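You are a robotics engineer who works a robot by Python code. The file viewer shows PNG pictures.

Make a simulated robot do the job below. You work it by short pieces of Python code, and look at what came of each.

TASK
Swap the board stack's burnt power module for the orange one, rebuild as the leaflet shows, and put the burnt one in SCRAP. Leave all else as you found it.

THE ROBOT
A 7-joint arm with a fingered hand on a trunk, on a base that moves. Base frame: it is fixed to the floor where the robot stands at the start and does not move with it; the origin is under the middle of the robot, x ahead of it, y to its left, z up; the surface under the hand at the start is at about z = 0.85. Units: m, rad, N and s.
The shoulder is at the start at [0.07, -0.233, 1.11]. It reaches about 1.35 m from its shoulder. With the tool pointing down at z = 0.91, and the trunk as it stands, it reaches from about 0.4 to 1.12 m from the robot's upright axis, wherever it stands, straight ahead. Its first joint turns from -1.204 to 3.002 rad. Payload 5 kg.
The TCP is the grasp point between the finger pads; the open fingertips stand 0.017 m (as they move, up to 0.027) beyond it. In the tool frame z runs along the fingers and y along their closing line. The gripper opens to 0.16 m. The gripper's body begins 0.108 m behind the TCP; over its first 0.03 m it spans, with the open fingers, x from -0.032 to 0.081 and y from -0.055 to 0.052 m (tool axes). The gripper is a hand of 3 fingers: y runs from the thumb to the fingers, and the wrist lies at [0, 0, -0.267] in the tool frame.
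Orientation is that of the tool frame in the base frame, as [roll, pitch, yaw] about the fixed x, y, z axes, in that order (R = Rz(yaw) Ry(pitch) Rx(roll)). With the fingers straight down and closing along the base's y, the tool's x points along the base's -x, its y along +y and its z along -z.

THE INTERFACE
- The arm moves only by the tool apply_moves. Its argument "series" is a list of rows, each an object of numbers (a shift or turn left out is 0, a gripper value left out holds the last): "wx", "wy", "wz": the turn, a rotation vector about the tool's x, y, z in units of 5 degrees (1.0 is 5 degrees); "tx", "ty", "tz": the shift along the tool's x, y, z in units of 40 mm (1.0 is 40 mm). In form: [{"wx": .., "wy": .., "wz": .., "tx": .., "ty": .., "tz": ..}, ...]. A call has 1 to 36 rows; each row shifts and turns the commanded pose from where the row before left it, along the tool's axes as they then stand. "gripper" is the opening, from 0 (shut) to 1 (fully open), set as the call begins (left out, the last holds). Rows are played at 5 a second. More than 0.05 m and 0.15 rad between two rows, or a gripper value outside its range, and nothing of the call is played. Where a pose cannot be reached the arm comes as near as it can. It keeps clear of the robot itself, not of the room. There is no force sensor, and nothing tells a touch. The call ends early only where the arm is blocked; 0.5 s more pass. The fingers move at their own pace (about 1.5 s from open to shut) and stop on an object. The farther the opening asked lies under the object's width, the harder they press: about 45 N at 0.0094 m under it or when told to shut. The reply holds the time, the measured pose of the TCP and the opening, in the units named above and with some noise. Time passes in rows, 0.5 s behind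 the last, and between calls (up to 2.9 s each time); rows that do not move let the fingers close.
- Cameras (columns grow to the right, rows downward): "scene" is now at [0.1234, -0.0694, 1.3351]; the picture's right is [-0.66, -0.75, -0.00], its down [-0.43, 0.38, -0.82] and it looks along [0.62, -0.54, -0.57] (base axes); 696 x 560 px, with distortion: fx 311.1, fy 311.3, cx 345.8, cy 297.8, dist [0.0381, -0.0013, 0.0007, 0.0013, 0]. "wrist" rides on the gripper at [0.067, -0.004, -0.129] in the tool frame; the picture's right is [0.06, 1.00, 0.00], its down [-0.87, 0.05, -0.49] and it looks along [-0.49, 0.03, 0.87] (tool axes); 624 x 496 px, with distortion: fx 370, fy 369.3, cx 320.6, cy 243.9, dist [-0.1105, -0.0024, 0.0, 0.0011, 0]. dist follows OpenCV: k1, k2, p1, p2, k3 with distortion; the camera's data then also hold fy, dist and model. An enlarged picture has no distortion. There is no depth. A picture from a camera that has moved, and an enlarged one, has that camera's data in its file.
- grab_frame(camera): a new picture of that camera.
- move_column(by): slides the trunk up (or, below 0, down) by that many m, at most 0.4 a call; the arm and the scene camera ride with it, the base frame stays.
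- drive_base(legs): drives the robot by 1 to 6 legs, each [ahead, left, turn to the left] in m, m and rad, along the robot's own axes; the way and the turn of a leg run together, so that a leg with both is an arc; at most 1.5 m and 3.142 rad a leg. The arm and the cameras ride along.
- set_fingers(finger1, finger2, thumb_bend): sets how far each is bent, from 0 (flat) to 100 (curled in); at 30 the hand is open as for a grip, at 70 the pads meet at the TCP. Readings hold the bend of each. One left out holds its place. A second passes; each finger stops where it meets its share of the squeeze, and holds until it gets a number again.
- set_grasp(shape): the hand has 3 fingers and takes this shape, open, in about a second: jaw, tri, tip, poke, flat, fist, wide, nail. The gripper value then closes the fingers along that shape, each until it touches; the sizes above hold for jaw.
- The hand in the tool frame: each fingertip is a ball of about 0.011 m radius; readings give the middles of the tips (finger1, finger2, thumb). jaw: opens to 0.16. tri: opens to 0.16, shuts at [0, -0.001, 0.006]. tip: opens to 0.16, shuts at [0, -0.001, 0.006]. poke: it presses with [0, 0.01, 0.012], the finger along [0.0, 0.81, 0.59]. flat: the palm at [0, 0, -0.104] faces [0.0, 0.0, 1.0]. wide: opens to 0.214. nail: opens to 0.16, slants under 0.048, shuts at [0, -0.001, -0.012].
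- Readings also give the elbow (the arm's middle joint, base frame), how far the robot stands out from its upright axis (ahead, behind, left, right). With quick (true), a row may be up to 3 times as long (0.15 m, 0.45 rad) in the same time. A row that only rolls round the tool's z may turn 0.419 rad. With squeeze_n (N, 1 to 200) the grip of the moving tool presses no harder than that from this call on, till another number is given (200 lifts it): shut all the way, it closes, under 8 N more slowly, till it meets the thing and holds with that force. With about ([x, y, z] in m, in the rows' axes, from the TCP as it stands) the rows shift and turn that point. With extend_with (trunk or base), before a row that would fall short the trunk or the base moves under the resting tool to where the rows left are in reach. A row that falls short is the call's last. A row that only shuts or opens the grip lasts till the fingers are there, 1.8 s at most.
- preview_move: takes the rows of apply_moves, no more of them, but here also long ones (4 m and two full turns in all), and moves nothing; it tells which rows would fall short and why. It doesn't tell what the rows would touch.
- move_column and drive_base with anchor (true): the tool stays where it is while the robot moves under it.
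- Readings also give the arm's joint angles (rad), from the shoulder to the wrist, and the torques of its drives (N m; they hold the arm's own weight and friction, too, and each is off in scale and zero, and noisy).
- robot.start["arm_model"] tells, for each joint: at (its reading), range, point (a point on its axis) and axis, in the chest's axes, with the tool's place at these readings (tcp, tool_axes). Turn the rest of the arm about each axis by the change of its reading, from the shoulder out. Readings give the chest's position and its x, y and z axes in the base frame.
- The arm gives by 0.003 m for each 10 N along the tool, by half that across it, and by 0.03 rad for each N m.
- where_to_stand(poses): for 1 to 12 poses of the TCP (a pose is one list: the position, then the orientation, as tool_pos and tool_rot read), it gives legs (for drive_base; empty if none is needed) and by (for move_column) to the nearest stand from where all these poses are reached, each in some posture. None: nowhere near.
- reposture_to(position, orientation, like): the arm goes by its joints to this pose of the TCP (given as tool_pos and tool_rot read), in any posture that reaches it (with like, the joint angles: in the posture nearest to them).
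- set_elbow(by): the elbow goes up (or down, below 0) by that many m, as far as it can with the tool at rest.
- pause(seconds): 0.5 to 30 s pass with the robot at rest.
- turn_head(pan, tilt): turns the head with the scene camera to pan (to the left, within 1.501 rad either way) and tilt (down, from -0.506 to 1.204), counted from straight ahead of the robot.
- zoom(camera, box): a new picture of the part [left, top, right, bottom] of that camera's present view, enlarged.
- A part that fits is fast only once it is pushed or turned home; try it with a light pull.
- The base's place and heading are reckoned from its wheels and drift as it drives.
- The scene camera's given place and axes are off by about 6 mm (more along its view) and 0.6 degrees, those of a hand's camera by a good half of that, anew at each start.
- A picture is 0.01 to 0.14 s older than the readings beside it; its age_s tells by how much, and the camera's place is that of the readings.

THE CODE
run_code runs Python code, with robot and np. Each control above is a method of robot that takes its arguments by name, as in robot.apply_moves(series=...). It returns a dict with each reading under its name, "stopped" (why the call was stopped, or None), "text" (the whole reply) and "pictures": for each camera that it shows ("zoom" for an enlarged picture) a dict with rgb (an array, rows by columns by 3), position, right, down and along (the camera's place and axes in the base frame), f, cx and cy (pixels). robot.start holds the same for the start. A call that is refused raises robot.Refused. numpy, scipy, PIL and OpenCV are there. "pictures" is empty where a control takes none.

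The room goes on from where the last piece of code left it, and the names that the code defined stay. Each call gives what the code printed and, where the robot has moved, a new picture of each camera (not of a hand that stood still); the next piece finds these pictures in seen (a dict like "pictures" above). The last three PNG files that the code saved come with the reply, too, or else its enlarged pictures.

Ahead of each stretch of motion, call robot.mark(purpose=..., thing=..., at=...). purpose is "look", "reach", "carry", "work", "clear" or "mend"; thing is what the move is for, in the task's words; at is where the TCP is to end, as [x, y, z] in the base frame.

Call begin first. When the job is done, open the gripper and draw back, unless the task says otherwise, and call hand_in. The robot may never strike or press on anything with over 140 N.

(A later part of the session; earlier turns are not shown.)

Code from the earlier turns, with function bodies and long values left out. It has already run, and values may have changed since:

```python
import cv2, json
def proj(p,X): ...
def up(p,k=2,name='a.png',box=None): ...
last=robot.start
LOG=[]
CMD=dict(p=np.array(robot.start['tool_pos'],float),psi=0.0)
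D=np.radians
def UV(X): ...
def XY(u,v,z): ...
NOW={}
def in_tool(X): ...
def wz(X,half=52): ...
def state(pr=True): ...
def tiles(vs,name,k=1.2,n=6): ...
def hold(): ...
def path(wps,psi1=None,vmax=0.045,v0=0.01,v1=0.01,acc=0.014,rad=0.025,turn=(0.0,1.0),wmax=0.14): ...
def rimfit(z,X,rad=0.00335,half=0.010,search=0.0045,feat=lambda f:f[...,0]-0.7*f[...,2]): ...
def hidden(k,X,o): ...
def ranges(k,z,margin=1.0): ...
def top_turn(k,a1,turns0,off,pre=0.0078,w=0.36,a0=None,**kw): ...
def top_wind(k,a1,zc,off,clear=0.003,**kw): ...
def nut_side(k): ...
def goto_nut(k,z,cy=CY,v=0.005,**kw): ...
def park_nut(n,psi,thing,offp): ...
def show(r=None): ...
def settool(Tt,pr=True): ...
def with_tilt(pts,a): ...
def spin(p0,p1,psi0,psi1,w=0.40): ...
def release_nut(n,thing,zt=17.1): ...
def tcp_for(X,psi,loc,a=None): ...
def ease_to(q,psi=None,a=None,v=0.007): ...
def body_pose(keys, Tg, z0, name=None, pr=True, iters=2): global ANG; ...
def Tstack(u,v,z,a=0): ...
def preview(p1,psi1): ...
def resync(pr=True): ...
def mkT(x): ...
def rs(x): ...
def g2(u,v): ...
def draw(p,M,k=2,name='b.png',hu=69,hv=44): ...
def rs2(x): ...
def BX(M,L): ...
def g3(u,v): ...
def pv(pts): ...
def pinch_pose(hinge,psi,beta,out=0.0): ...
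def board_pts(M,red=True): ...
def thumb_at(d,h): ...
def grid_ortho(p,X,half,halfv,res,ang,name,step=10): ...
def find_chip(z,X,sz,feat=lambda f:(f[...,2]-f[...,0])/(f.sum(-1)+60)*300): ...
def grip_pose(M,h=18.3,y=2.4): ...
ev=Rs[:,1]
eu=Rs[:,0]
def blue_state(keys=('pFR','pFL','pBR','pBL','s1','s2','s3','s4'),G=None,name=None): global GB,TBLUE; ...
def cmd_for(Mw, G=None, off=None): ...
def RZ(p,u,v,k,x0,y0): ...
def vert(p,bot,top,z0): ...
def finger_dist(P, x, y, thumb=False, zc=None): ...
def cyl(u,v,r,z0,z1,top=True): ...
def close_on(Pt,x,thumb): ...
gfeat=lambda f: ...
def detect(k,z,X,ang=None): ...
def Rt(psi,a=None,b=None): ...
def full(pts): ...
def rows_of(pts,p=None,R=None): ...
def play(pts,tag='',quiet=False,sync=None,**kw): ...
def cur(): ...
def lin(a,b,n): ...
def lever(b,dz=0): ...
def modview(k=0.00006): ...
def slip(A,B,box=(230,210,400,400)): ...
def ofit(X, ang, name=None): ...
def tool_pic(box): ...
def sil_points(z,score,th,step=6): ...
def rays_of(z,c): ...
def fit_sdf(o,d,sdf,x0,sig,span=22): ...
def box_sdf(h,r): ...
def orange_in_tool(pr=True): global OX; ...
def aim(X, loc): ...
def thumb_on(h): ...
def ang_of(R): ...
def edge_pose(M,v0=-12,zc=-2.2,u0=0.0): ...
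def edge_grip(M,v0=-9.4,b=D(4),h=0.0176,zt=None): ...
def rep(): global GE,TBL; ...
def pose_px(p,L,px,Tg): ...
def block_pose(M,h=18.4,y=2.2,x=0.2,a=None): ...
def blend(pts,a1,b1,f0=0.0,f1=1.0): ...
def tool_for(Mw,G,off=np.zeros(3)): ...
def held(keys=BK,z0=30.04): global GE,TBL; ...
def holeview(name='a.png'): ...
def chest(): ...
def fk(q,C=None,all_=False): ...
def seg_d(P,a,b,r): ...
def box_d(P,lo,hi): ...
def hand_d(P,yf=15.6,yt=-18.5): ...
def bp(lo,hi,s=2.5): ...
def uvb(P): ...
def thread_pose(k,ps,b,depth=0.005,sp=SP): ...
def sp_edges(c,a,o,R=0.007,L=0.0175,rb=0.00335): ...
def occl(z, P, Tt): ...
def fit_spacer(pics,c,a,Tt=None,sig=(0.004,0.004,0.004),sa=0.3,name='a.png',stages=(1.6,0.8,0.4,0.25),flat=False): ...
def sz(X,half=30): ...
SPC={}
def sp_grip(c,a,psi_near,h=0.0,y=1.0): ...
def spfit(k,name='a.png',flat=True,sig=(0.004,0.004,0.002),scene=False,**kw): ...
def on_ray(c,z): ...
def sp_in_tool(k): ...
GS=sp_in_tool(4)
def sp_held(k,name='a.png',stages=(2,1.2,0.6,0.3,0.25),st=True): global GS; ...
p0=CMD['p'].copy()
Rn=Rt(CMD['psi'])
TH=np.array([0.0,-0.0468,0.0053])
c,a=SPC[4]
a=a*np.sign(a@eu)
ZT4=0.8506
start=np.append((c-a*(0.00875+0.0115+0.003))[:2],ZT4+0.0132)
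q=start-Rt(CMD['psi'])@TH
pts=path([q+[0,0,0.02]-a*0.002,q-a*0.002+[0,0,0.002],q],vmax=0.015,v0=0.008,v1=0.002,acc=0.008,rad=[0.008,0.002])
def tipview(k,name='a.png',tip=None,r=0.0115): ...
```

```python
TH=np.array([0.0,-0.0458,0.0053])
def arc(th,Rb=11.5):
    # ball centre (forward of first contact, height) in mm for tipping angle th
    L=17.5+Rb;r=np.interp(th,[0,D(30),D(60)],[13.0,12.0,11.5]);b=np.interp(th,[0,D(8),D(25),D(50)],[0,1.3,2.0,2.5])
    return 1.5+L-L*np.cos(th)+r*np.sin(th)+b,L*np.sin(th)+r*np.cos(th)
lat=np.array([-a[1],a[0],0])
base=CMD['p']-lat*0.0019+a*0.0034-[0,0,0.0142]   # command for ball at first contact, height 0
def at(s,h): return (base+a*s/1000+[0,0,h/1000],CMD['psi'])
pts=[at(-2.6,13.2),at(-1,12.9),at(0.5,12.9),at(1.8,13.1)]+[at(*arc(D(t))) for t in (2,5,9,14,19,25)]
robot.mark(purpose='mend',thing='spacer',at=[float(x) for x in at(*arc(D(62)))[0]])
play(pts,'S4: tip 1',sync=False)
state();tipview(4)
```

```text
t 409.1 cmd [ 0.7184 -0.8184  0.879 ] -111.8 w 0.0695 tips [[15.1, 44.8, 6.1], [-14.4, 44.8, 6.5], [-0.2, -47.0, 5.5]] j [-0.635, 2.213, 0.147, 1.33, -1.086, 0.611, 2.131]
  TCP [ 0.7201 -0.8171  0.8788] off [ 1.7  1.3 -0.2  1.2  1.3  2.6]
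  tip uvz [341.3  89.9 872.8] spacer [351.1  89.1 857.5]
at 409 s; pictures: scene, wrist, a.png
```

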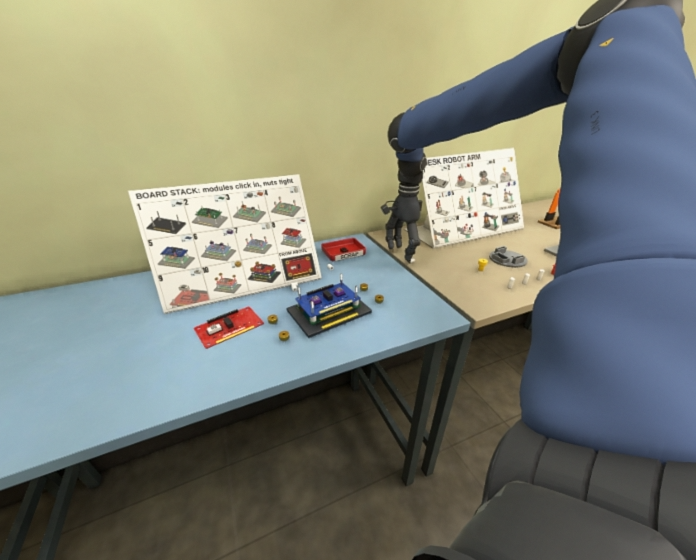

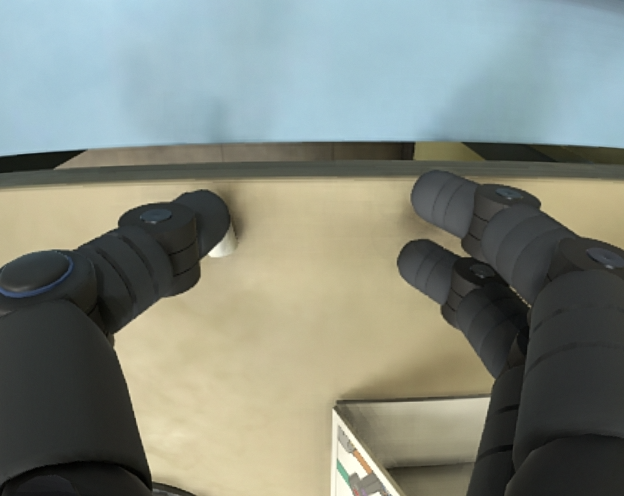

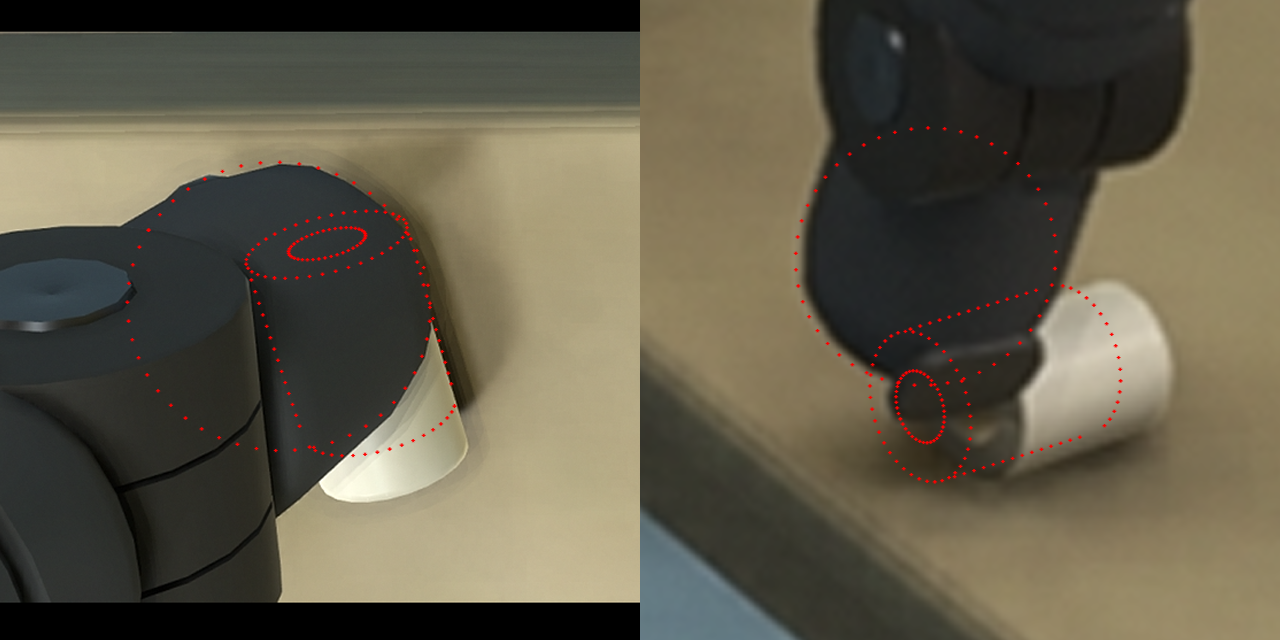

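```python
def hf_min(al,w=0.008):
    t=np.radians(47.5+(26-(10.6+w*500))*0.5)+al
    return np.maximum(np.maximum(10.6,7.5*np.cos(t)+10.7*np.sin(t)),11.5-26*np.cos(t))
def simflip(amax,mu,mut,dh,F=1.0,Tt=2.0,lift=0.0,dt=1e-4):
    amax,mu,mut,dh,lift=np.broadcast_arrays(*[np.array(v,float) for v in (amax,mu,mut,dh,lift)]);sh=amax.shape
    m=2.5e-3;I=m*(3*(49+11)+306)/12;g=9810*m/1000   # mm, N; x towards the fingers
    X=np.zeros(sh);Z=np.full(sh,7.0);th=np.zeros(sh);V=np.zeros((3,)+sh);half=np.full(sh,19.0);st=np.zeros((4,)+sh);k=2.5;prev=None;best=np.zeros(sh);N0=np.zeros(sh);vmax=np.zeros(sh)
    n=int((0.5+Tt+0.4+0.8)/dt)
    for i in range(n):
        t=i*dt;f=np.clip((t-0.5)/Tt,0,1);al=amax*f;op=t>0.9+Tt
        half=np.where(op,half+25*dt,np.maximum(11.05,half-np.clip((F-N0)*30,-10,10)*dt))
        h=hf_min(al)+dh+lift*np.clip(f*3-2,0,1)
        cx=-3.0;cz=h+np.sin(al)*np.interp(np.degrees(al),[0,22,41,46],[17.1,15.6,13,12.3])
        B=[(cx+half*np.cos(al),cz-half*np.sin(al)),(cx-half*np.cos(al),cz+half*np.sin(al)+0.3)]
        if prev is None: prev=B
        c,s=np.cos(th),np.sin(th);Fx=np.zeros(sh);Fz=-g+Fx;M=Fx.copy()
        def add(j,rx,rz,nx,nz,N,mu_,vx,vz):
            nonlocal Fx,Fz,M
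            ux=V[0]+V[2]*rz-vx;uz=V[1]-V[2]*rx-vz;nn=np.hypot(nx,nz)+1e-9;tx,tz=-nz/nn,nx/nn
            N=np.where(N>0,np.maximum(0,N-0.002*(ux*nx+uz*nz)),0);vt=ux*tx+uz*tz
            st[j]=np.clip(st[j]-k*vt*dt,-mu_*N,mu_*N);ft=np.clip(st[j]-0.001*vt,-mu_*N,mu_*N)
            fx,fz=N*nx+ft*tx,N*nz+ft*tz;Fx=Fx+fx;Fz=Fz+fz;M=M+rz*fx-rx*fz;return N
        for j,(bx,bz) in enumerate(B):
            ax=(bx-X)*c-(bz-Z)*s;upv=(bx-X)*s+(bz-Z)*c;lat=15.0 if j==0 else 0.0;rho=np.hypot(lat,upv)
            pa=np.clip(ax,-8.75,8.75);pr_=np.minimum(rho,7);da,dr=ax-pa,rho-pr_;dd=np.hypot(da,dr)+1e-9;pen=(10.6 if j==0 else 11.5)-dd
            na,nu=-da/dd,-dr/dd*upv/(rho+1e-9);pu=pr_*upv/(rho+1e-9)
            N=add(j,pa*c+pu*s,-pa*s+pu*c,na*c+nu*s,-na*s+nu*c,np.maximum(pen,0)*k*(2 if j==0 else 1),mu,(bx-prev[j][0])/dt,(bz-prev[j][1])/dt)
            if j==1: N0=N
        prev=B
        cs=[(8.75,-7),(-8.75,-7)];pa=np.where(th>0.9,8.75,-8.75);pu=np.where(th>0.9,7,-7)
        for j,(a_,u_) in enumerate([(8.75,-7),(pa,pu)]):
            rx,rz=a_*c+u_*s,-a_*s+u_*c;add(2+j,rx,rz,0*rx,1+0*rx,np.maximum(-(Z+rz),0)*10,mut,0,0)
        V[0]+=Fx/m*1000*dt;V[1]+=Fz/m*1000*dt;V[2]+=M/I*1000*dt;X=X+V[0]*dt;Z=Z+V[1]*dt;th=th+V[2]*dt
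        if not op: best=th.copy()
        vmax=np.maximum(vmax,np.abs(V[0]))
    return np.degrees(best),np.degrees(th),X,vmax
A_,MU,DH=np.meshgrid(np.radians([30,35,40,45,50]),[0.2,0.3,0.5,0.8],[0,1.0,2.0],indexing='ij')
import time;t0=time.time();b_,e_,x_,v_=simflip(A_,MU,np.minimum(MU,0.4),DH);print(time.time()-t0)
for i,a_ in enumerate([30,35,40,45,50]): print(a_,'held',b_[i].round(0).tolist(),'end',e_[i].round(0).tolist(),'x',np.abs(x_[i]).max().round(0))
c=SPC[4][0]
for ps in (-10,):
    a0=(c+[0,0,0.05],D(ps),0,0);a1=(c+[0,0,0.012],D(ps),0,0);a2=(c+[0,0,0.018],D(ps),D(50),0)
    print(pv(lin(cur(),a0,6)+[a1]+lin(a1,a2,10)))
```

```text
14.492611646652222
30 held [[56.0, 55.0, 0.0], [56.0, 54.0, 0.0], [58.0, 57.0, 55.0], [70.0, 61.0, 61.0]] end [[90.0, 90.0, -1638.0], [90.0, 90.0, -1622.0], [90.0, 90.0, 90.0], [90.0, 90.0, 90.0]] x 166.0
35 held [[64.0, 63.0, 0.0], [63.0, 62.0, 0.0], [64.0, 63.0, 61.0], [93.0, 67.0, 67.0]] end [[90.0, 90.0, -3450.0], [90.0, 90.0, -3532.0], [90.0, 90.0, 90.0], [90.0, 90.0, 90.0]] x 168.0
40 held [[71.0, 90.0, -0.0], [67.0, 65.0, -0.0], [68.0, 65.0, 64.0], [91.0, 72.0, 72.0]] end [[90.0, 90.0, -2327.0], [90.0, 90.0, -2178.0], [90.0, 90.0, 90.0], [90.0, 90.0, 90.0]] x 217.0
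45 held [[90.0, 90.0, -0.0], [66.0, 65.0, 0.0], [65.0, 66.0, 65.0], [116.0, 77.0, 76.0]] end [[90.0, 90.0, -1634.0], [90.0, 90.0, 270.0], [90.0, 90.0, 90.0], [90.0, 90.0, 90.0]] x 497.0
50 held [[90.0, 90.0, 0.0], [65.0, 66.0, -0.0], [65.0, 67.0, 66.0], [113.0, 82.0, 90.0]] end [[90.0, 90.0, -212.0], [90.0, 90.0, 643.0], [90.0, 90.0, 90.0], [90.0, 90.0, 90.0]] x 291.0
every row is in reach
at 409 s; pictures: scene, wrist
```

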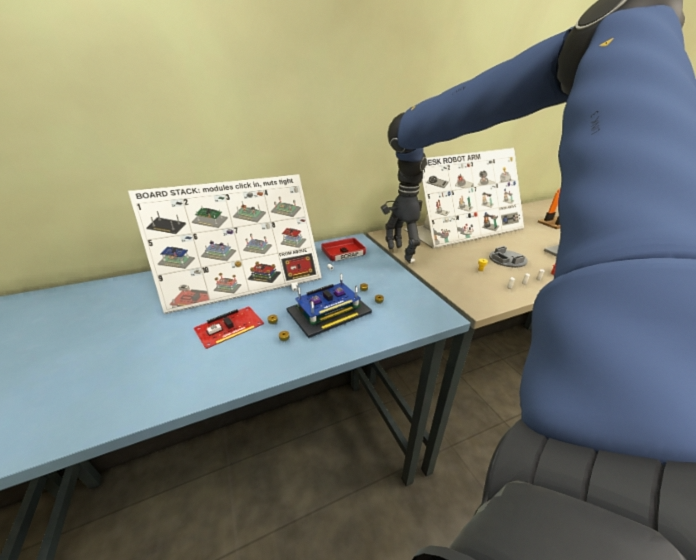

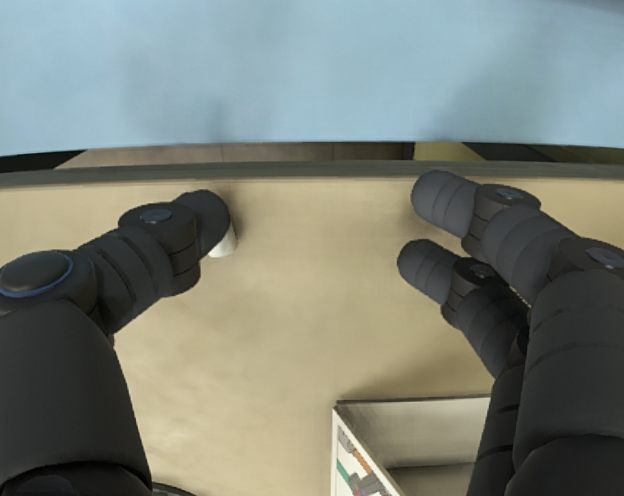

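```python
A_,MU,DH=np.meshgrid(np.radians([25,30,35]),[0.2,0.3,0.5,0.8],[-0.5,0,1.0],indexing='ij')
for F in (2.0,3.0):
    b_,e_,x_,v_=simflip(A_,MU,np.minimum(MU,0.4),DH,F=F)
    for i,a_ in enumerate([25,30,35]): print(F,a_,'held',b_[i].round(0).tolist(),'end',e_[i].round(0).tolist(),'x',np.abs(x_[i]).max().round(0))
c=SPC[4][0]
for ps in (170,):
    a0=(c+[0,0,0.05],D(ps),0,0);a1=(c+[0,0,0.012],D(ps),0,0);a2=(c+[0,0,0.018],D(ps),D(38),0)
    print(pv(lin(cur(),a0,12)+[a1]+lin(a1,a2,10)))
c=SPC[3][0]
for ps in (81,-99):
    a0=(c+[0,0,0.05],D(ps),0,0);a1=(c+[0,0,0.012],D(ps),0,0);a2=(c+[0,0,0.018],D(ps),D(38),0)
    print(pv(lin(cur(),a0,12)+[a1]+lin(a1,a2,10)))
```

```text
2.0 25 held [[46.0, 24.0, 0.0], [48.0, 46.0, 20.0], [50.0, 49.0, 48.0], [45.0, 50.0, 49.0]] end [[90.0, 270.0, -728.0], [90.0, 90.0, 90.0], [90.0, 90.0, 90.0], [-0.0, 90.0, 90.0]] x 52.0
2.0 30 held [[55.0, 28.0, 0.0], [54.0, 53.0, 1.0], [57.0, 57.0, 55.0], [67.0, 59.0, 59.0]] end [[90.0, 90.0, -2732.0], [90.0, 90.0, -2698.0], [90.0, 90.0, 90.0], [90.0, 90.0, 90.0]] x 278.0
2.0 35 held [[64.0, 33.0, 0.0], [61.0, 61.0, 0.0], [63.0, 63.0, 61.0], [78.0, 67.0, 66.0]] end [[90.0, 90.0, -3682.0], [90.0, 90.0, -3362.0], [90.0, 90.0, 90.0], [90.0, 90.0, 90.0]] x 290.0
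3.0 25 held [[25.0, 0.0, 0.0], [33.0, 29.0, 14.0], [47.0, 47.0, 43.0], [48.0, 48.0, 47.0]] end [[270.0, -1816.0, -661.0], [90.0, 270.0, 90.0], [90.0, 90.0, 90.0], [90.0, 90.0, 90.0]] x 177.0
3.0 30 held [[31.0, 0.0, 0.0], [38.0, 33.0, 0.0], [56.0, 55.0, 44.0], [57.0, 57.0, 56.0]] end [[90.0, -3791.0, -2563.0], [90.0, 90.0, -2698.0], [90.0, 90.0, 90.0], [90.0, 90.0, 90.0]] x 333.0
3.0 35 held [[37.0, 0.0, 0.0], [45.0, 38.0, 0.0], [61.0, 60.0, 43.0], [64.0, 64.0, 64.0]] end [[90.0, -493.0, -3491.0], [90.0, 90.0, -3362.0], [90.0, 90.0, 90.0], [90.0, 90.0, 90.0]] x 290.0
every row is in reach
every row is in reach
would fall short: row 19, 20, 21, 22, 23 (row 19: joint 2, 5 at its end (1 is at the shoulder); short by 0.002 m and 0.07 rad; another posture of the arm reaches the last pose; with extend_with the robot looks for a place from whi
at 409 s; pictures: scene, wrist
```

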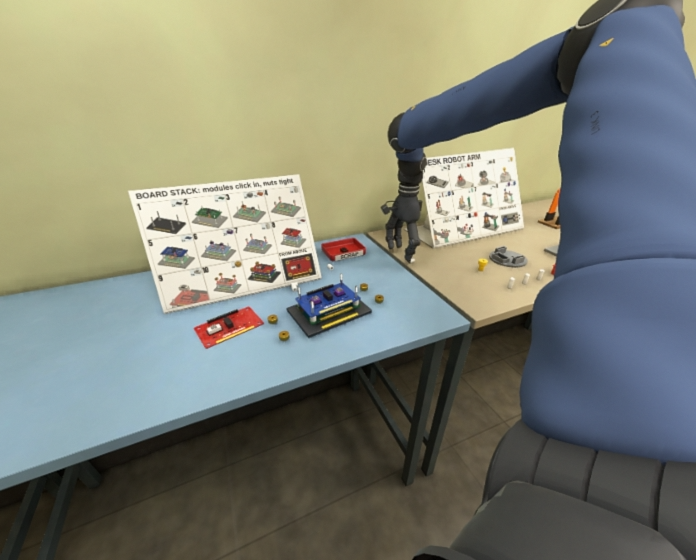

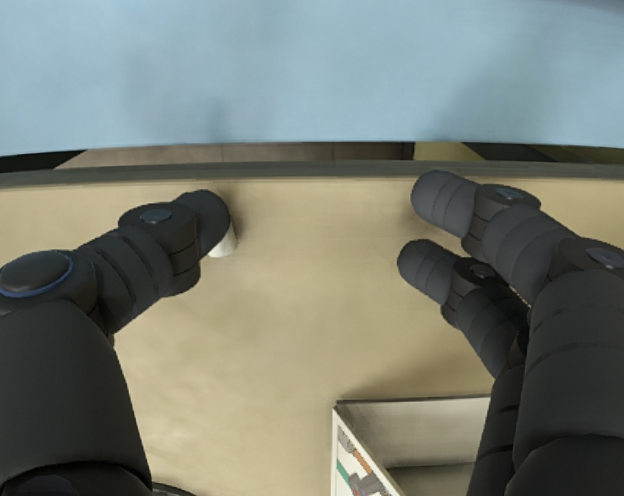

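```python
c,a=SPC[4];a=a*np.sign(a@eu);c=c+a*0.005;SPC[4]=(c,a)
def psi_y(a,near):
    ps=np.arctan2(-a[0],a[1]);return ps+2*np.pi*np.round((near-ps)/(2*np.pi))
ps1=psi_y(a,D(170));print(np.degrees(ps1))
robot.mark(purpose='mend',thing='spacer',at=[float(x) for x in c+[0,0,0.012]])
top=np.append((c-a*0.0027)[:2],0.8935);p0=CMD['p'].copy();ps0=CMD['psi']
pts=[(p0+[0,0,0.006],ps0,D(-0.7),0),(p0*0.8+top*0.2+[0,0,0.012],ps0+0.1,D(-0.3),0),(p0*0.45+top*0.55+[0,0,0.008],ps0+0.23,0,0),(p0*0.12+top*0.88+[0,0,0.003],ps0+0.36,0,0),(top,ps0+0.49,0,0)]
n=int(np.ceil((ps1-ps0-0.49)/0.40));pts+=[(top,ps0+0.49+(ps1-ps0-0.49)*(i+1)/n,0,0) for i in range(n)]
play(pts,'S4: turn',sync=False,gripper=0.025/0.16)
state();spfit(4,stages=(4,3,2,1.2,0.6,0.3,0.25))
```

```text
169.607527957098
t 413.0 cmd [ 0.6749 -0.8121  0.8935] 169.6 w 0.0257 tips [[15.1, 22.4, 6.6], [-15.5, 22.8, 6.8], [0.2, -24.4, 5.0]] j [-0.569, 2.569, -0.492, 1.522, -0.227, 0.829, -2.285]
  TCP [ 0.676  -0.8148  0.8931] off [ 1.  -2.8 -0.4 -1.3  3.4  1.4]
  spacer uvz [358.52  88.16 856.82] axis [ 1.    -0.011 -0.   ] inliers 1.00
  in tool [-2.11  2.59 36.34] axis [0.017 1.    0.002]
at 413 s; pictures: scene, wrist, a.png
```

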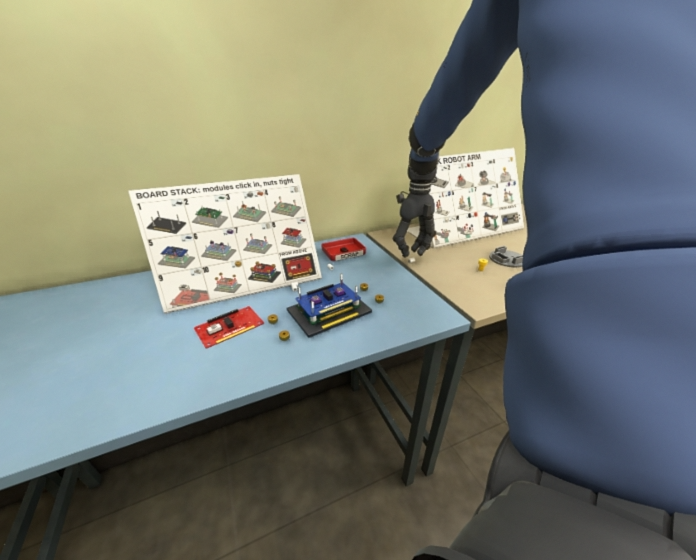

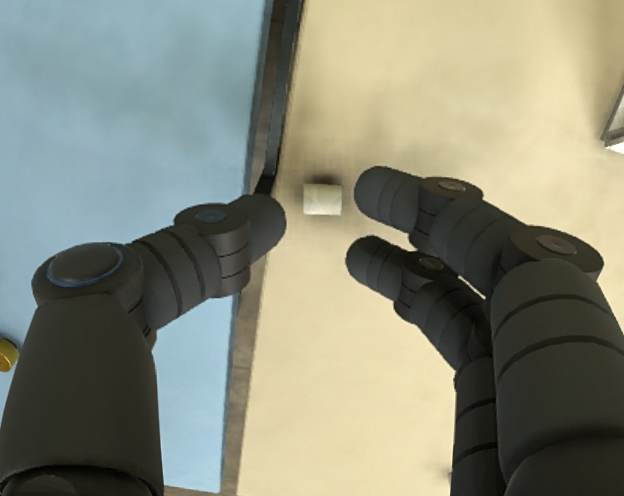

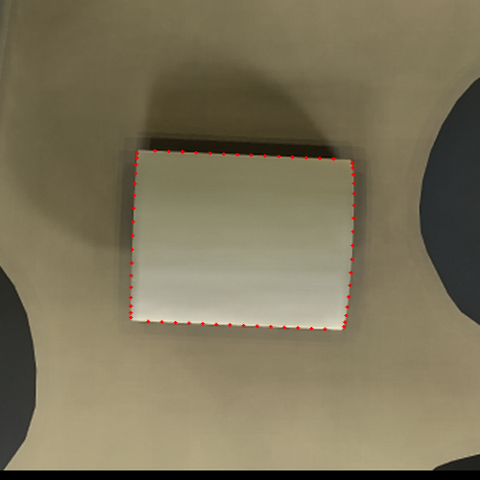

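```python
q=aim(SPC[4][0],(-0.2,2.7,14.0))
play(ease_to(q,psi_y(SPC[4][1]*np.sign(SPC[4][1]@eu),CMD['psi']),D(-1.0),v=0.009),'S4 down')
state();spfit(4,stages=(3,2,1.2,0.6,0.3,0.25))
```

```text
t 414.6 cmd [ 0.673  -0.8117  0.8712] 170.7 w 0.0257 tips [[15.1, 22.4, 6.6], [-15.5, 22.8, 6.8], [0.2, -24.4, 5.0]] j [-0.567, 2.513, -0.417, 1.532, -0.358, 0.77, -2.372]
  TCP [ 0.6744 -0.8123  0.8701] off [ 1.4 -0.7 -1.1  2.4  0.5 -2. ]
  spacer uvz [357.83  88.19 856.53] axis [ 1.    -0.012 -0.   ] inliers 1.00
  in tool [-0.24  3.92 13.61] axis [0.001 1.    0.015]
at 415 s; pictures: scene, wrist, a.png
```

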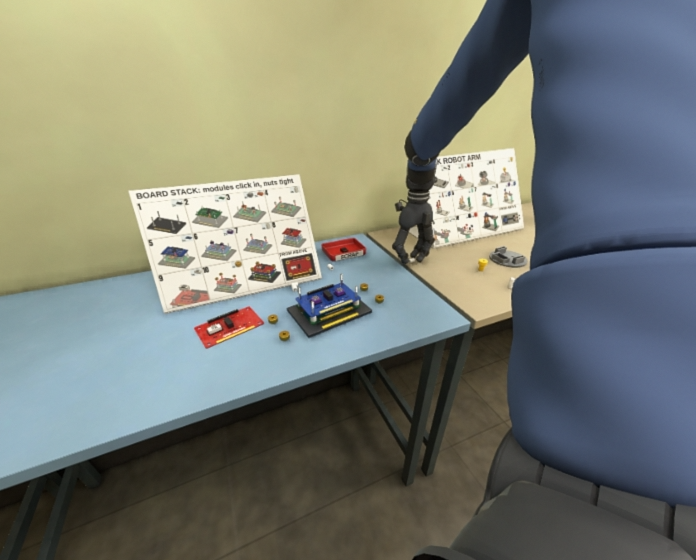

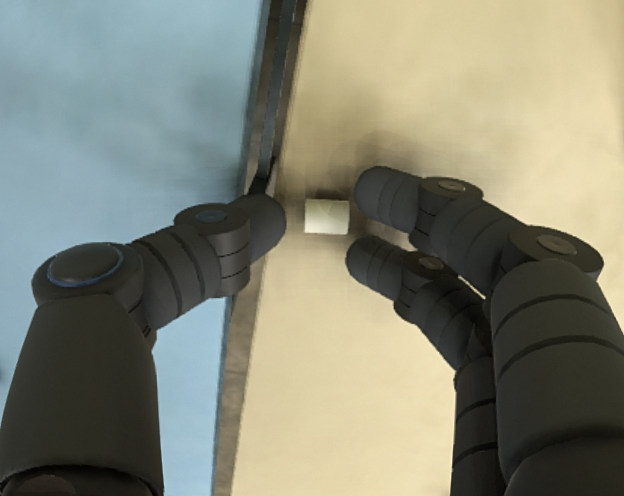

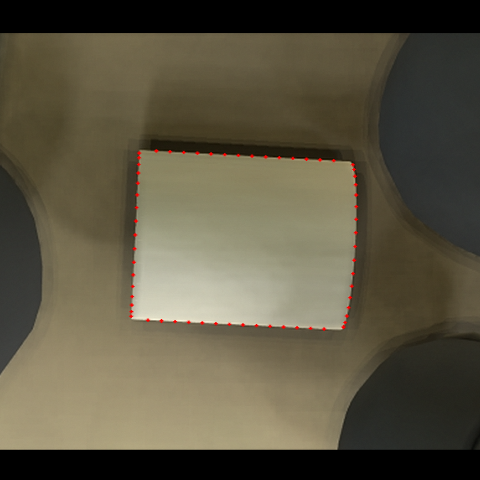

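```python
Rn=Rt(CMD['psi']);q=CMD['p']+Rn[:,1]*0.001-[0,0,0.003]
play([(q,CMD['psi'])]*4,'S4 ends',sync=False,gripper=0.0095/0.16,squeeze_n=1)
state();spfit(4,flat=False,stages=(3,2,1.2,0.6,0.3,0.25))
```

```text
t 415.6 cmd [ 0.6728 -0.8126  0.8682] 170.7 w 0.0149 tips [[15.2, 18.1, 5.5], [-14.8, 17.3, 6.0], [0.0, -19.2, 5.5]] j [-0.562, 2.494, -0.393, 1.532, -0.403, 0.759, -2.396]
  TCP [ 0.6728 -0.8116  0.8674] off [-0.   1.  -0.8  2.1  0.8 -1.5]
  spacer uvz [356.95  86.89 856.63] axis [ 1.    -0.011 -0.   ] inliers 1.00
  in tool [ 0.08  3.56 10.82] axis [0.002 1.    0.016]
at 416 s; pictures: scene, wrist, a.png
```

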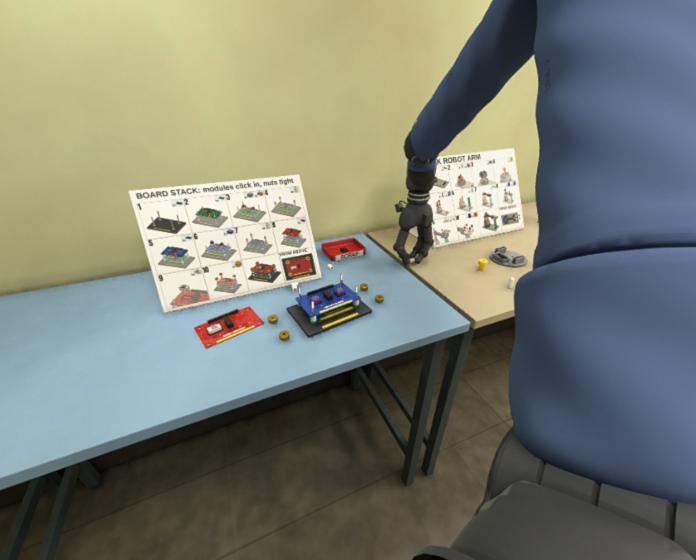

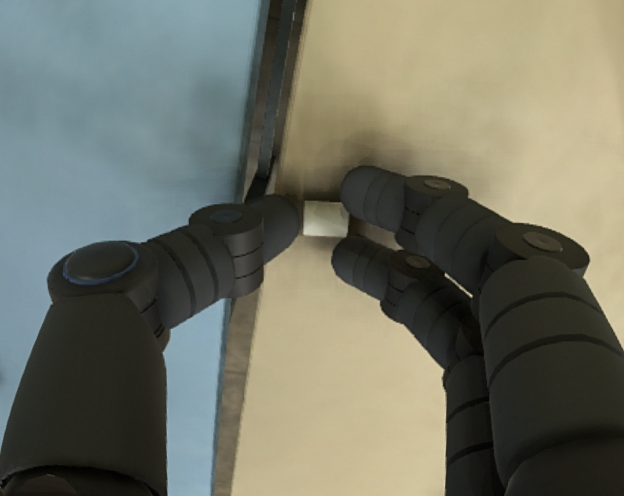

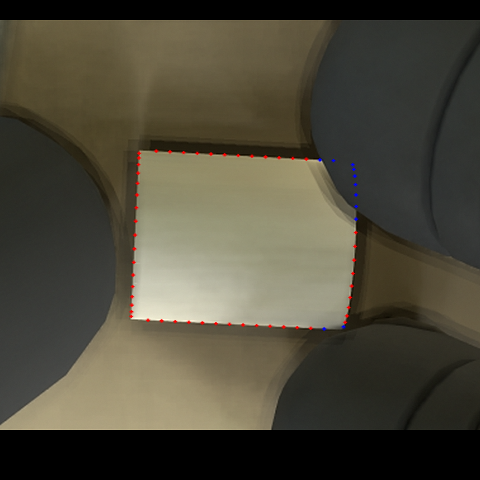

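```python
q=CMD['p']-[0,0,0.0008]
play([(q,CMD['psi'])]*2,'S4 ends 2',sync=False)
state();spfit(4,flat=False,stages=(2,1.2,0.6,0.3,0.25));print(last['joint torques'],LOG[-3]['r']['joint torques'])
```

```text
t 416.1 cmd [ 0.6728 -0.8126  0.8674] 170.7 w 0.0145 tips [[14.6, 16.6, 5.7], [-14.8, 17.3, 6.0], [0.0, -19.2, 5.5]] j [-0.557, 2.478, -0.377, 1.529, -0.433, 0.754, -2.414]
  TCP [ 0.6731 -0.8125  0.8675] off [ 0.3  0.2  0.1  3.3 -1.  -1.3]
  spacer uvz [357.57  87.18 856.67] axis [ 1.    -0.01  -0.001] inliers 1.00
  in tool [-0.08  3.38 10.85] axis [0.002 1.    0.015]
[33.19, 28.77, 1.45, -11.41, -0.77, -0.63, -0.01] [34.91, 30.16, 3.02, -11.71, 0.36, 0.02, 0.13]
at 416 s; pictures: scene, wrist, a.png
```

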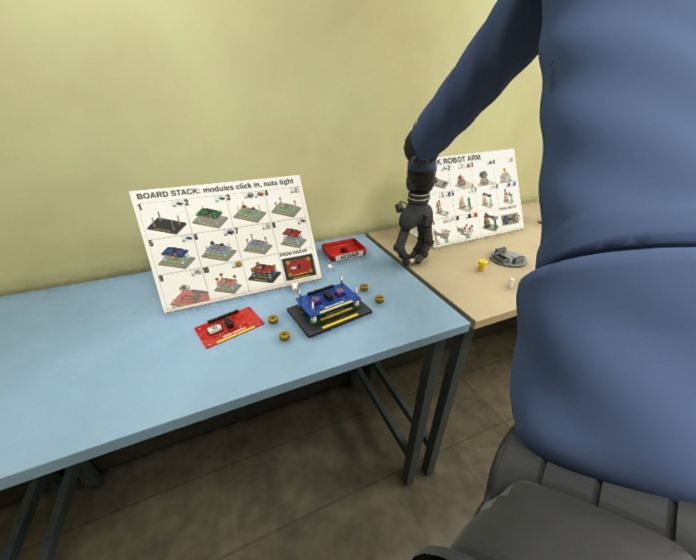

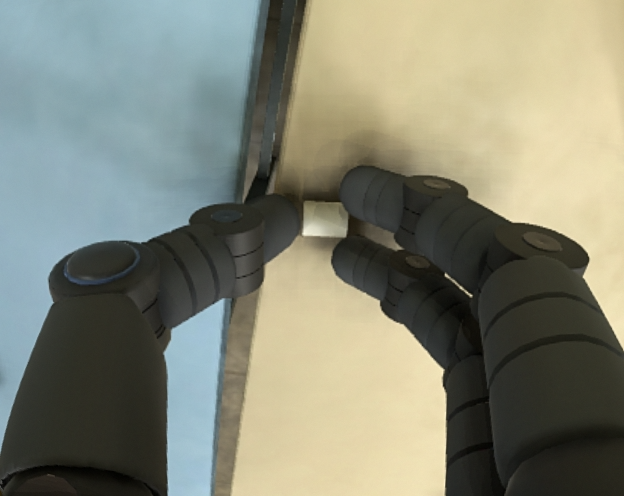

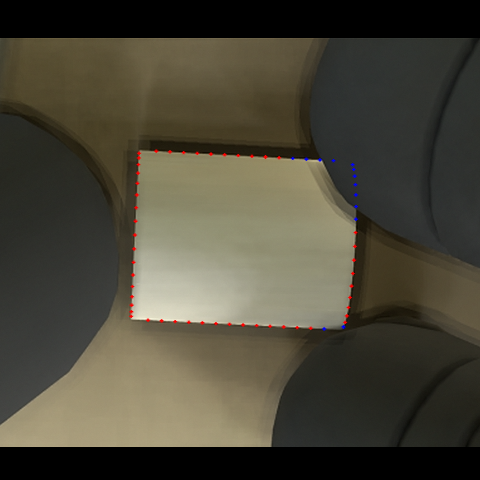

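```python
play(hold()*2,'S4 ends 3',sync=False,gripper=0.0112/0.16,squeeze_n=4)
state();spfit(4,flat=False,stages=(2,1.2,0.6,0.3,0.25))
```

```text
t 416.9 cmd [ 0.6728 -0.8126  0.8674] 170.7 w 0.0131 tips [[14.9, 15.9, 6.3], [-15.3, 14.9, 6.4], [0.0, -19.2, 5.5]] j [-0.557, 2.478, -0.375, 1.529, -0.433, 0.754, -2.414]
  TCP [ 0.6731 -0.8124  0.8673] off [ 0.3  0.3 -0.1  2.2 -0.3 -1.6]
  spacer uvz [356.39  87.31 856.66] axis [ 1.    -0.012  0.002] inliers 1.00
  in tool [ 0.03  2.29 10.65] axis [0.001 1.    0.013]
at 417 s; pictures: scene, wrist, a.png
```

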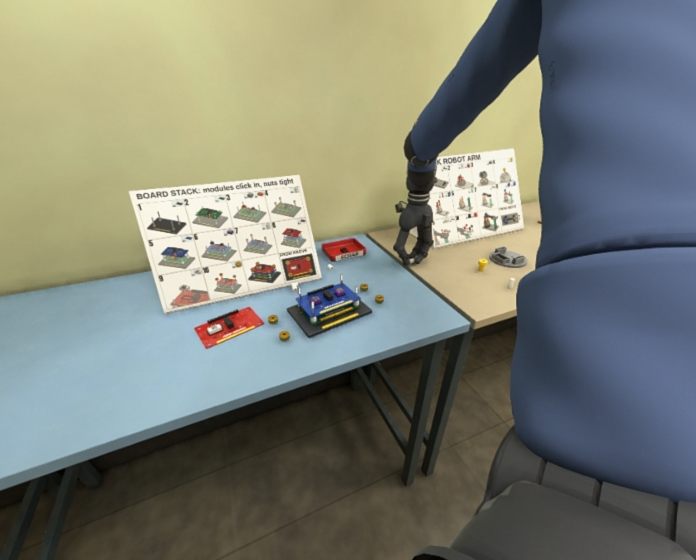

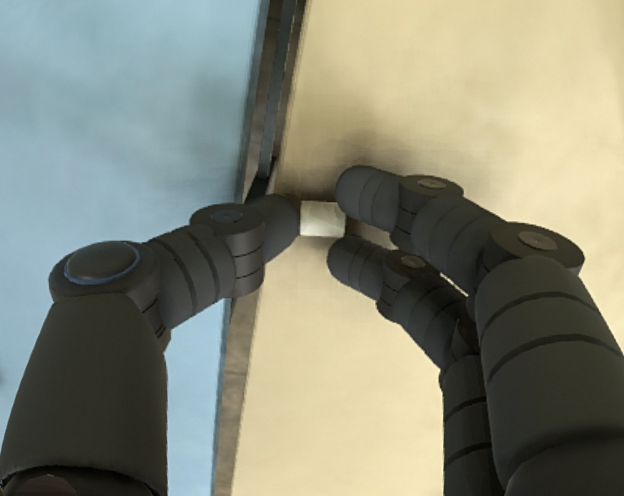

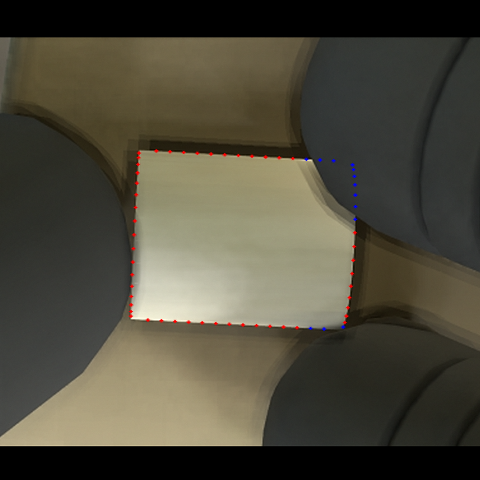

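```python
def flip_setup():
    R=Rt(CMD['psi']);yf=np.mean([t[1] for t in last['fingertips'][:2]])
    return dict(B=CMD['p']+R@np.array([0,0.0158,0.006]),fw=Rt(CMD['psi'],0,0)[:,1],psi=CMD['psi'],a0=CMD['tilt'])
def flip_pose(FS,al,yf,fwd,dz=0.0):
    B=FS['B']+FS['fw']*fwd+[0,0,(hf_min(al)-hf_min(FS['a0']))/1000+dz]
    return (B-Rt(FS['psi'],al,0)@np.array([0,yf,0.006]),FS['psi'],al,0.0)
FS=flip_setup()
pts=[flip_pose(FS,D(t),0.0158,t/16*0.003,-0.0005*min(1,t/5)) for t in (1.5,5,9,13,16)]
play(pts,'S4 tilt 1',sync=False)
state()
def sp_tilt(k,th,piv_y,name='a.png'):
    # guess from the tipping angle and the fingers' place, then fit
    fw=FS['fw'];best=None;B=NOW['p']+NOW['R']@np.array([0,np.mean([t[1] for t in last['fingertips'][:2]]),0.006])
    a=fw*np.cos(th)-np.array([0,0,1.])*np.sin(th);u=fw*np.sin(th)+np.array([0,0,1.])*np.cos(th)
    piv=np.append((B-fw*piv_y)[:2],FS['zt']);SPC[k]=(piv-a*0.00875+u*0.007,a)
    spfit(k,name,flat=False,sig=(0.004,)*3,stages=(3,2,1.2,0.6,0.3,0.25));print('  tipped',np.degrees(np.arcsin(abs(SPC[k][1][2]))).round(1))
FS['zt']=0.8497
sp_tilt(4,D(20),0.008);up(sz(SPC[4][0],30),1.3,'b.png',box=(200,150,500,410))
```

```text
t 418.5 cmd [ 0.672  -0.8179  0.8709] 170.7 w 0.0096 tips [[15.6, 16.3, 5.3], [-15.3, 14.9, 6.4], [0.2, -15.6, 5.2]] j [-0.539, 2.325, -0.333, 1.381, -0.405, 1.014, -2.489]
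  TCP [ 0.6723 -0.8184  0.8709] off [ 0.3 -0.4  0.  -2.5 -0.1  6. ]
  spacer uvz [362.11  87.22 860.28] axis [ 0.876  0.017 -0.483] inliers 0.96
  in tool [-0.14  4.96  9.66] axis [0.021 0.974 0.225]
  tipped 28.9
at 418 s; pictures: scene, wrist, a.png, b.png
```

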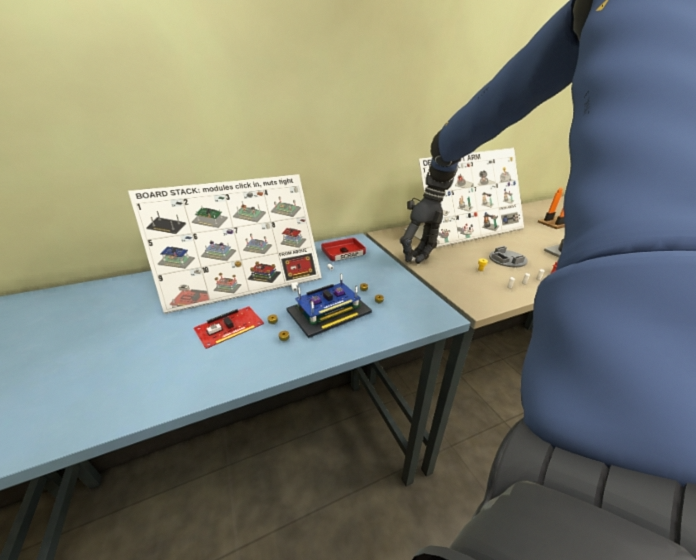

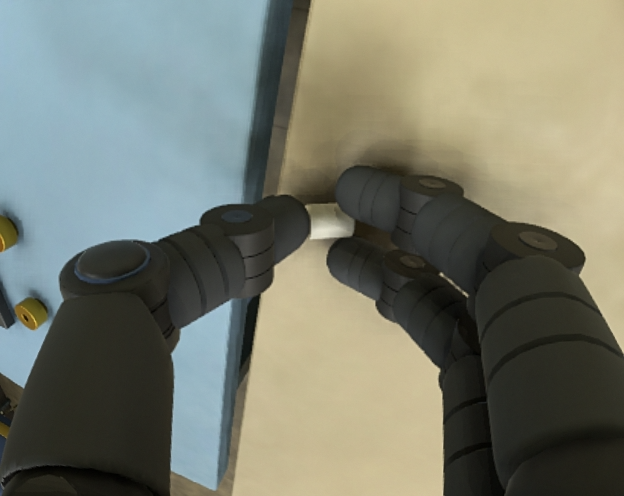

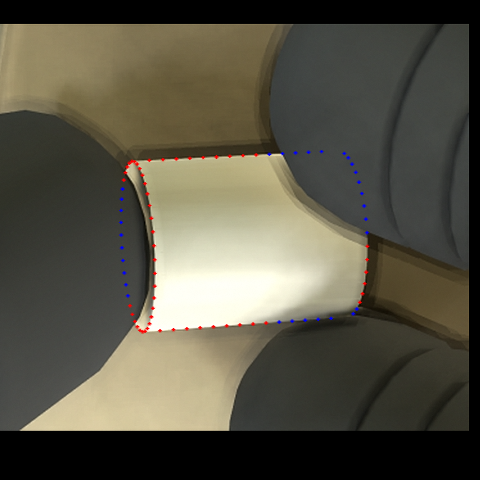

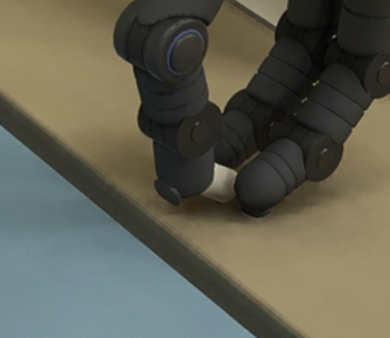

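```python
pts=[flip_pose(FS,D(t),yf,t/16*0.003,-0.0005) for t,yf in ((20,0.0152),(25,0.0142),(30,0.0132),(34,0.0126),(35,0.0124))]
play(pts,'S4 tilt 2',sync=False,gripper=0.003/0.16,squeeze_n=2)
state();sp_tilt(4,D(58),0.010);up(sz(SPC[4][0],30),1.6,'b.png',box=(200,150,500,410))
```

```text
t 419.8 cmd [ 0.6703 -0.8282  0.8711] 170.7 w 0.0092 tips [[14.4, 12.8, 5.0], [-14.8, 12.9, 4.2], [-0.6, -14.0, 3.6]] j [-0.602, 2.157, -0.237, 1.182, -0.325, 1.33, -2.482]
  TCP [ 0.6709 -0.8299  0.8718] off [ 0.7 -1.7  0.8 -0.7  0.7 -0.1]
  spacer uvz [369.76  87.6  860.43] axis [ 0.538  0.009 -0.843] inliers 1.00
  in tool [-0.19  5.07 10.36] axis [0.015 0.924 0.383]
  tipped 57.5
at 420 s; pictures: scene, wrist, a.png, b.png
```

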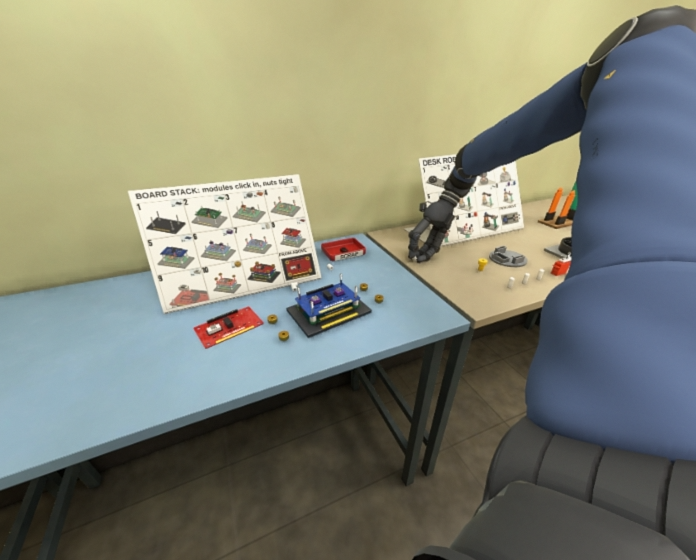

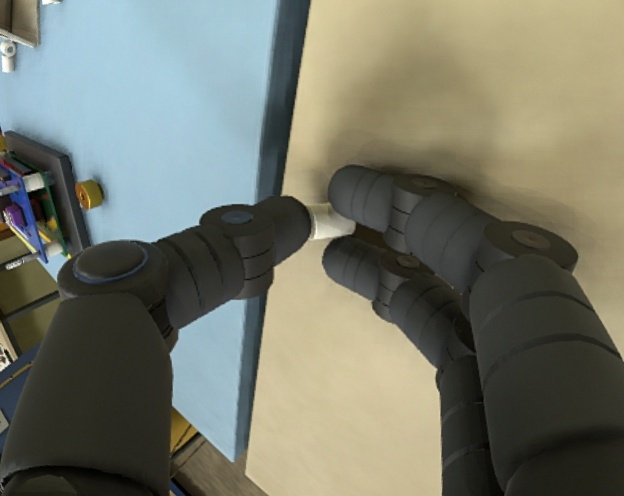

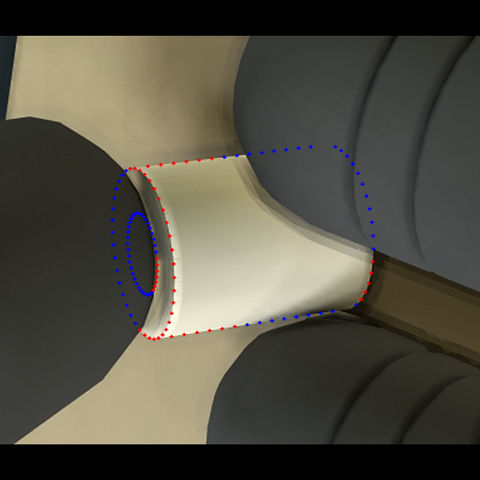

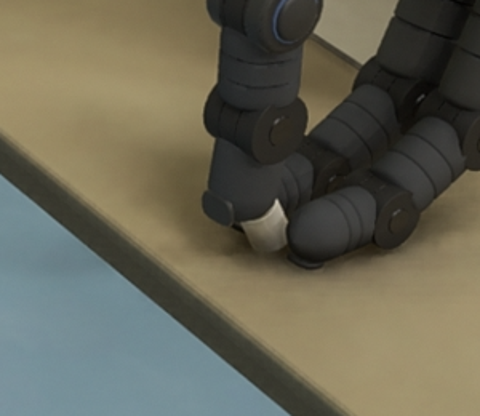

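```python
play([flip_pose(FS,D(39),0.0124,39/16*0.003,-0.0003)],'S4 tilt 3',sync=False,quiet=True)
state();sp_tilt(4,D(62),0.010,None)
def flip_release(k):
    c,a=SPC[k];fw=FS['fw'];a=a*np.sign(a@fw);u=np.cross(np.cross(a,[0,0,1.]),a);u/=np.linalg.norm(u)
    piv=c+a*0.00875-u*0.007;cu=np.append((piv+fw*0.007)[:2],piv[2]+0.00875)
    al=CMD['tilt'];f0=(CMD['p']+Rt(CMD['psi'])@np.array([0,0.0124,0.006])-FS['B'])@fw
    end=np.append((cu-fw*0.0042-NOW['off'])[:2],FS['B'][2]+0.006+0.003)
    f1=(end+Rt(FS['psi'],D(-1),0)@np.array([0,0.0236,0.006])-FS['B'])@fw
    pts=[flip_pose(FS,al,0.018,f0+0.006,0.001),flip_pose(FS,al-D(2),0.0236,f0+0.012,0.002)]
    n=int(np.ceil((al-D(1))/0.135));pts+=[flip_pose(FS,al-D(2)+(D(1)-al)*(i+1)/n,0.0236,f0+0.012+(f1-f0-0.012)*(i+1)/n,0.002+0.001*(i+1)/n) for i in range(n)]
    print(f0,f1);play(pts,'flip release',sync=False,gripper=0.026/0.16,squeeze_n=30)
    SPC[k]=(cu,np.array([0,0,1.]));state()
flip_release(4)
spfit(4,flat=False,sig=(0.004,0.004,0.001),stages=(3,2,1.2,0.6,0.3,0.25),sa=0.02)
```

```text
TCP [ 0.6709 -0.8323  0.8738] off [ 0.9 -2.6  0.5  1.1  0.9  0.9]
  spacer uvz [370.55  87.15 864.87] axis [ 0.422 -0.114 -0.899] inliers 0.97
  in tool [-1.03  2.97  9.09] axis [ 0.109 -0.895 -0.432]
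  tipped 64.1
0.007312500000000049 0.022143334045318916
t 424.6 cmd [ 0.6705 -0.8268  0.8702] 170.7 w 0.0257 tips [[14.7, 22.7, 5.8], [-15.2, 23.0, 5.9], [-0.7, -25.2, 5.0]] j [-0.548, 2.447, -0.349, 1.501, -0.508, 0.757, -2.471]
  TCP [ 0.6714 -0.8255  0.8707] off [ 0.9  1.3  0.4 -0.7  3.  -3.6]
  spacer uvz [372.62  87.79 861.89] axis [ 0.043 -0.28   0.959] inliers 0.66
  in tool [0.33 5.32 8.86] axis [ 0.282 -0.065  0.957]
at 425 s; pictures: scene, wrist, a.png
```

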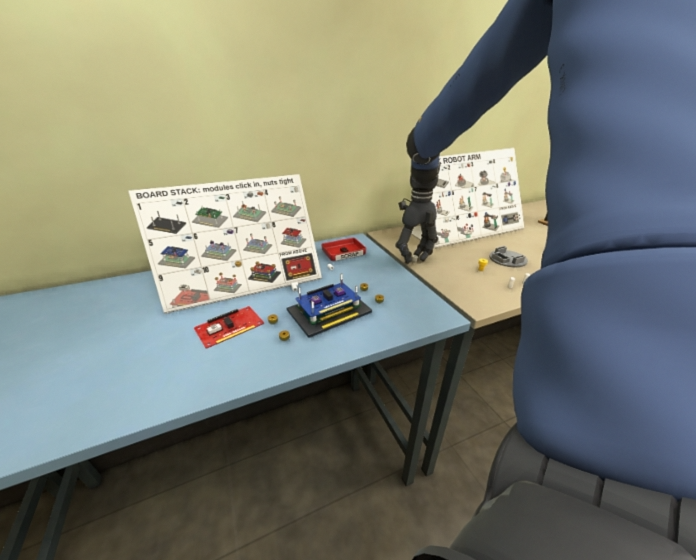

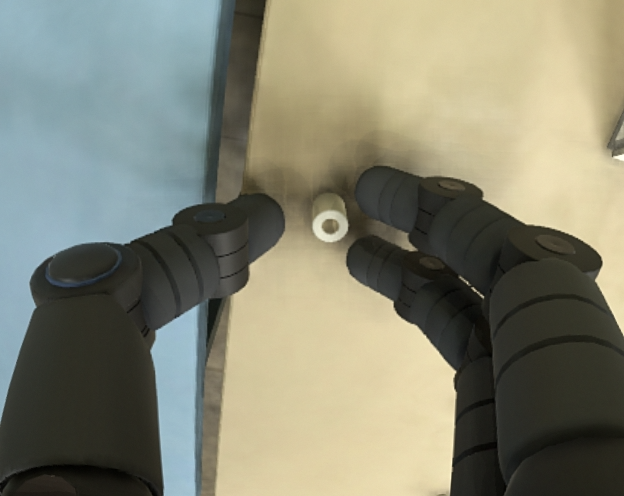

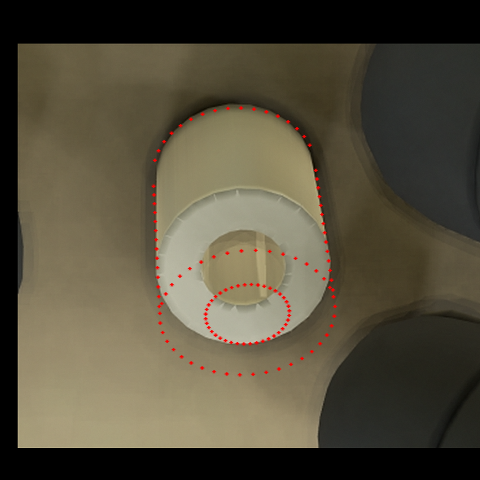

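```python
def up_fit(k,z=0.8587,name='a.png',stages=(2.5,1.6,1.0,0.6,0.3,0.25)):
    c=on_ray(SPC[k][0],z);zz=wz(c,52);best=None
    # find the bore in the top face first
    top=c+[0,0,0.00875];X,r,vis=rimfit(zz,top,feat=lambda f:f.sum(2)/3,half=0.012,search=0.006)
    SPC[k]=(X-[0,0,0.00875],np.array([0,0,1.]));spfit(k,name,flat=False,sig=(0.002,0.002,0.001),stages=stages[2:],sa=0.02)
up_fit(4)
```

```text
spacer uvz [372.6   88.03 858.63] axis [0. 0. 1.] inliers 0.95
  in tool [ 0.58  5.24 12.12] axis [ 0.002 -0.019  1.   ]
at 425 s; pictures: a.png
```

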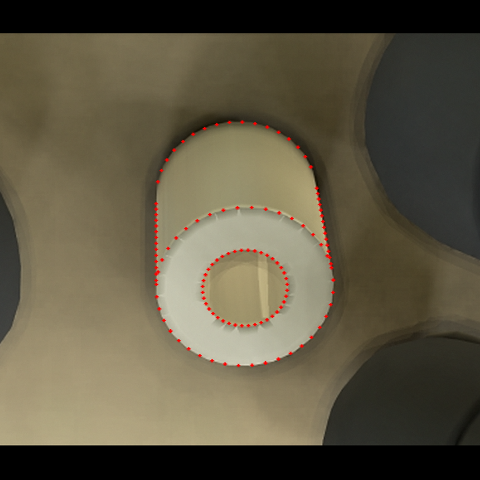

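```python
robot.mark(purpose='reach',thing='spacer',at=[float(x) for x in CMD['p']-[0,0,0.0025]])
q=aim(SPC[4][0],(0.1,4.5,9.6))
play([(q,CMD['psi'])]*5,'S4 grip',sync=False,gripper=0.001/0.16,squeeze_n=2)
state();spfit(4,flat=False,sig=(0.002,0.002,0.001),stages=(1.6,0.8,0.4,0.25),sa=0.1);GS=sp_in_tool(4)
```

```text
t 426.1 cmd [ 0.6708 -0.8276  0.8677] 170.7 w 0.002 tips [[14.5, 8.5, 7.4], [-15.6, 10.4, 5.7], [0.4, -13.6, 5.3]] j [-0.552, 2.445, -0.347, 1.499, -0.506, 0.757, -2.47]
  TCP [ 0.6719 -0.8253  0.8692] off [ 1.   2.3  1.5  1.8  1.  -4.4]
  spacer uvz [370.89  87.34 859.29] axis [0.019 0.022 1.   ] inliers 0.92
  in tool [-0.6   3.82  9.97] axis [ 0.021  0.034 -0.999]
at 426 s; pictures: scene, wrist, a.png
```

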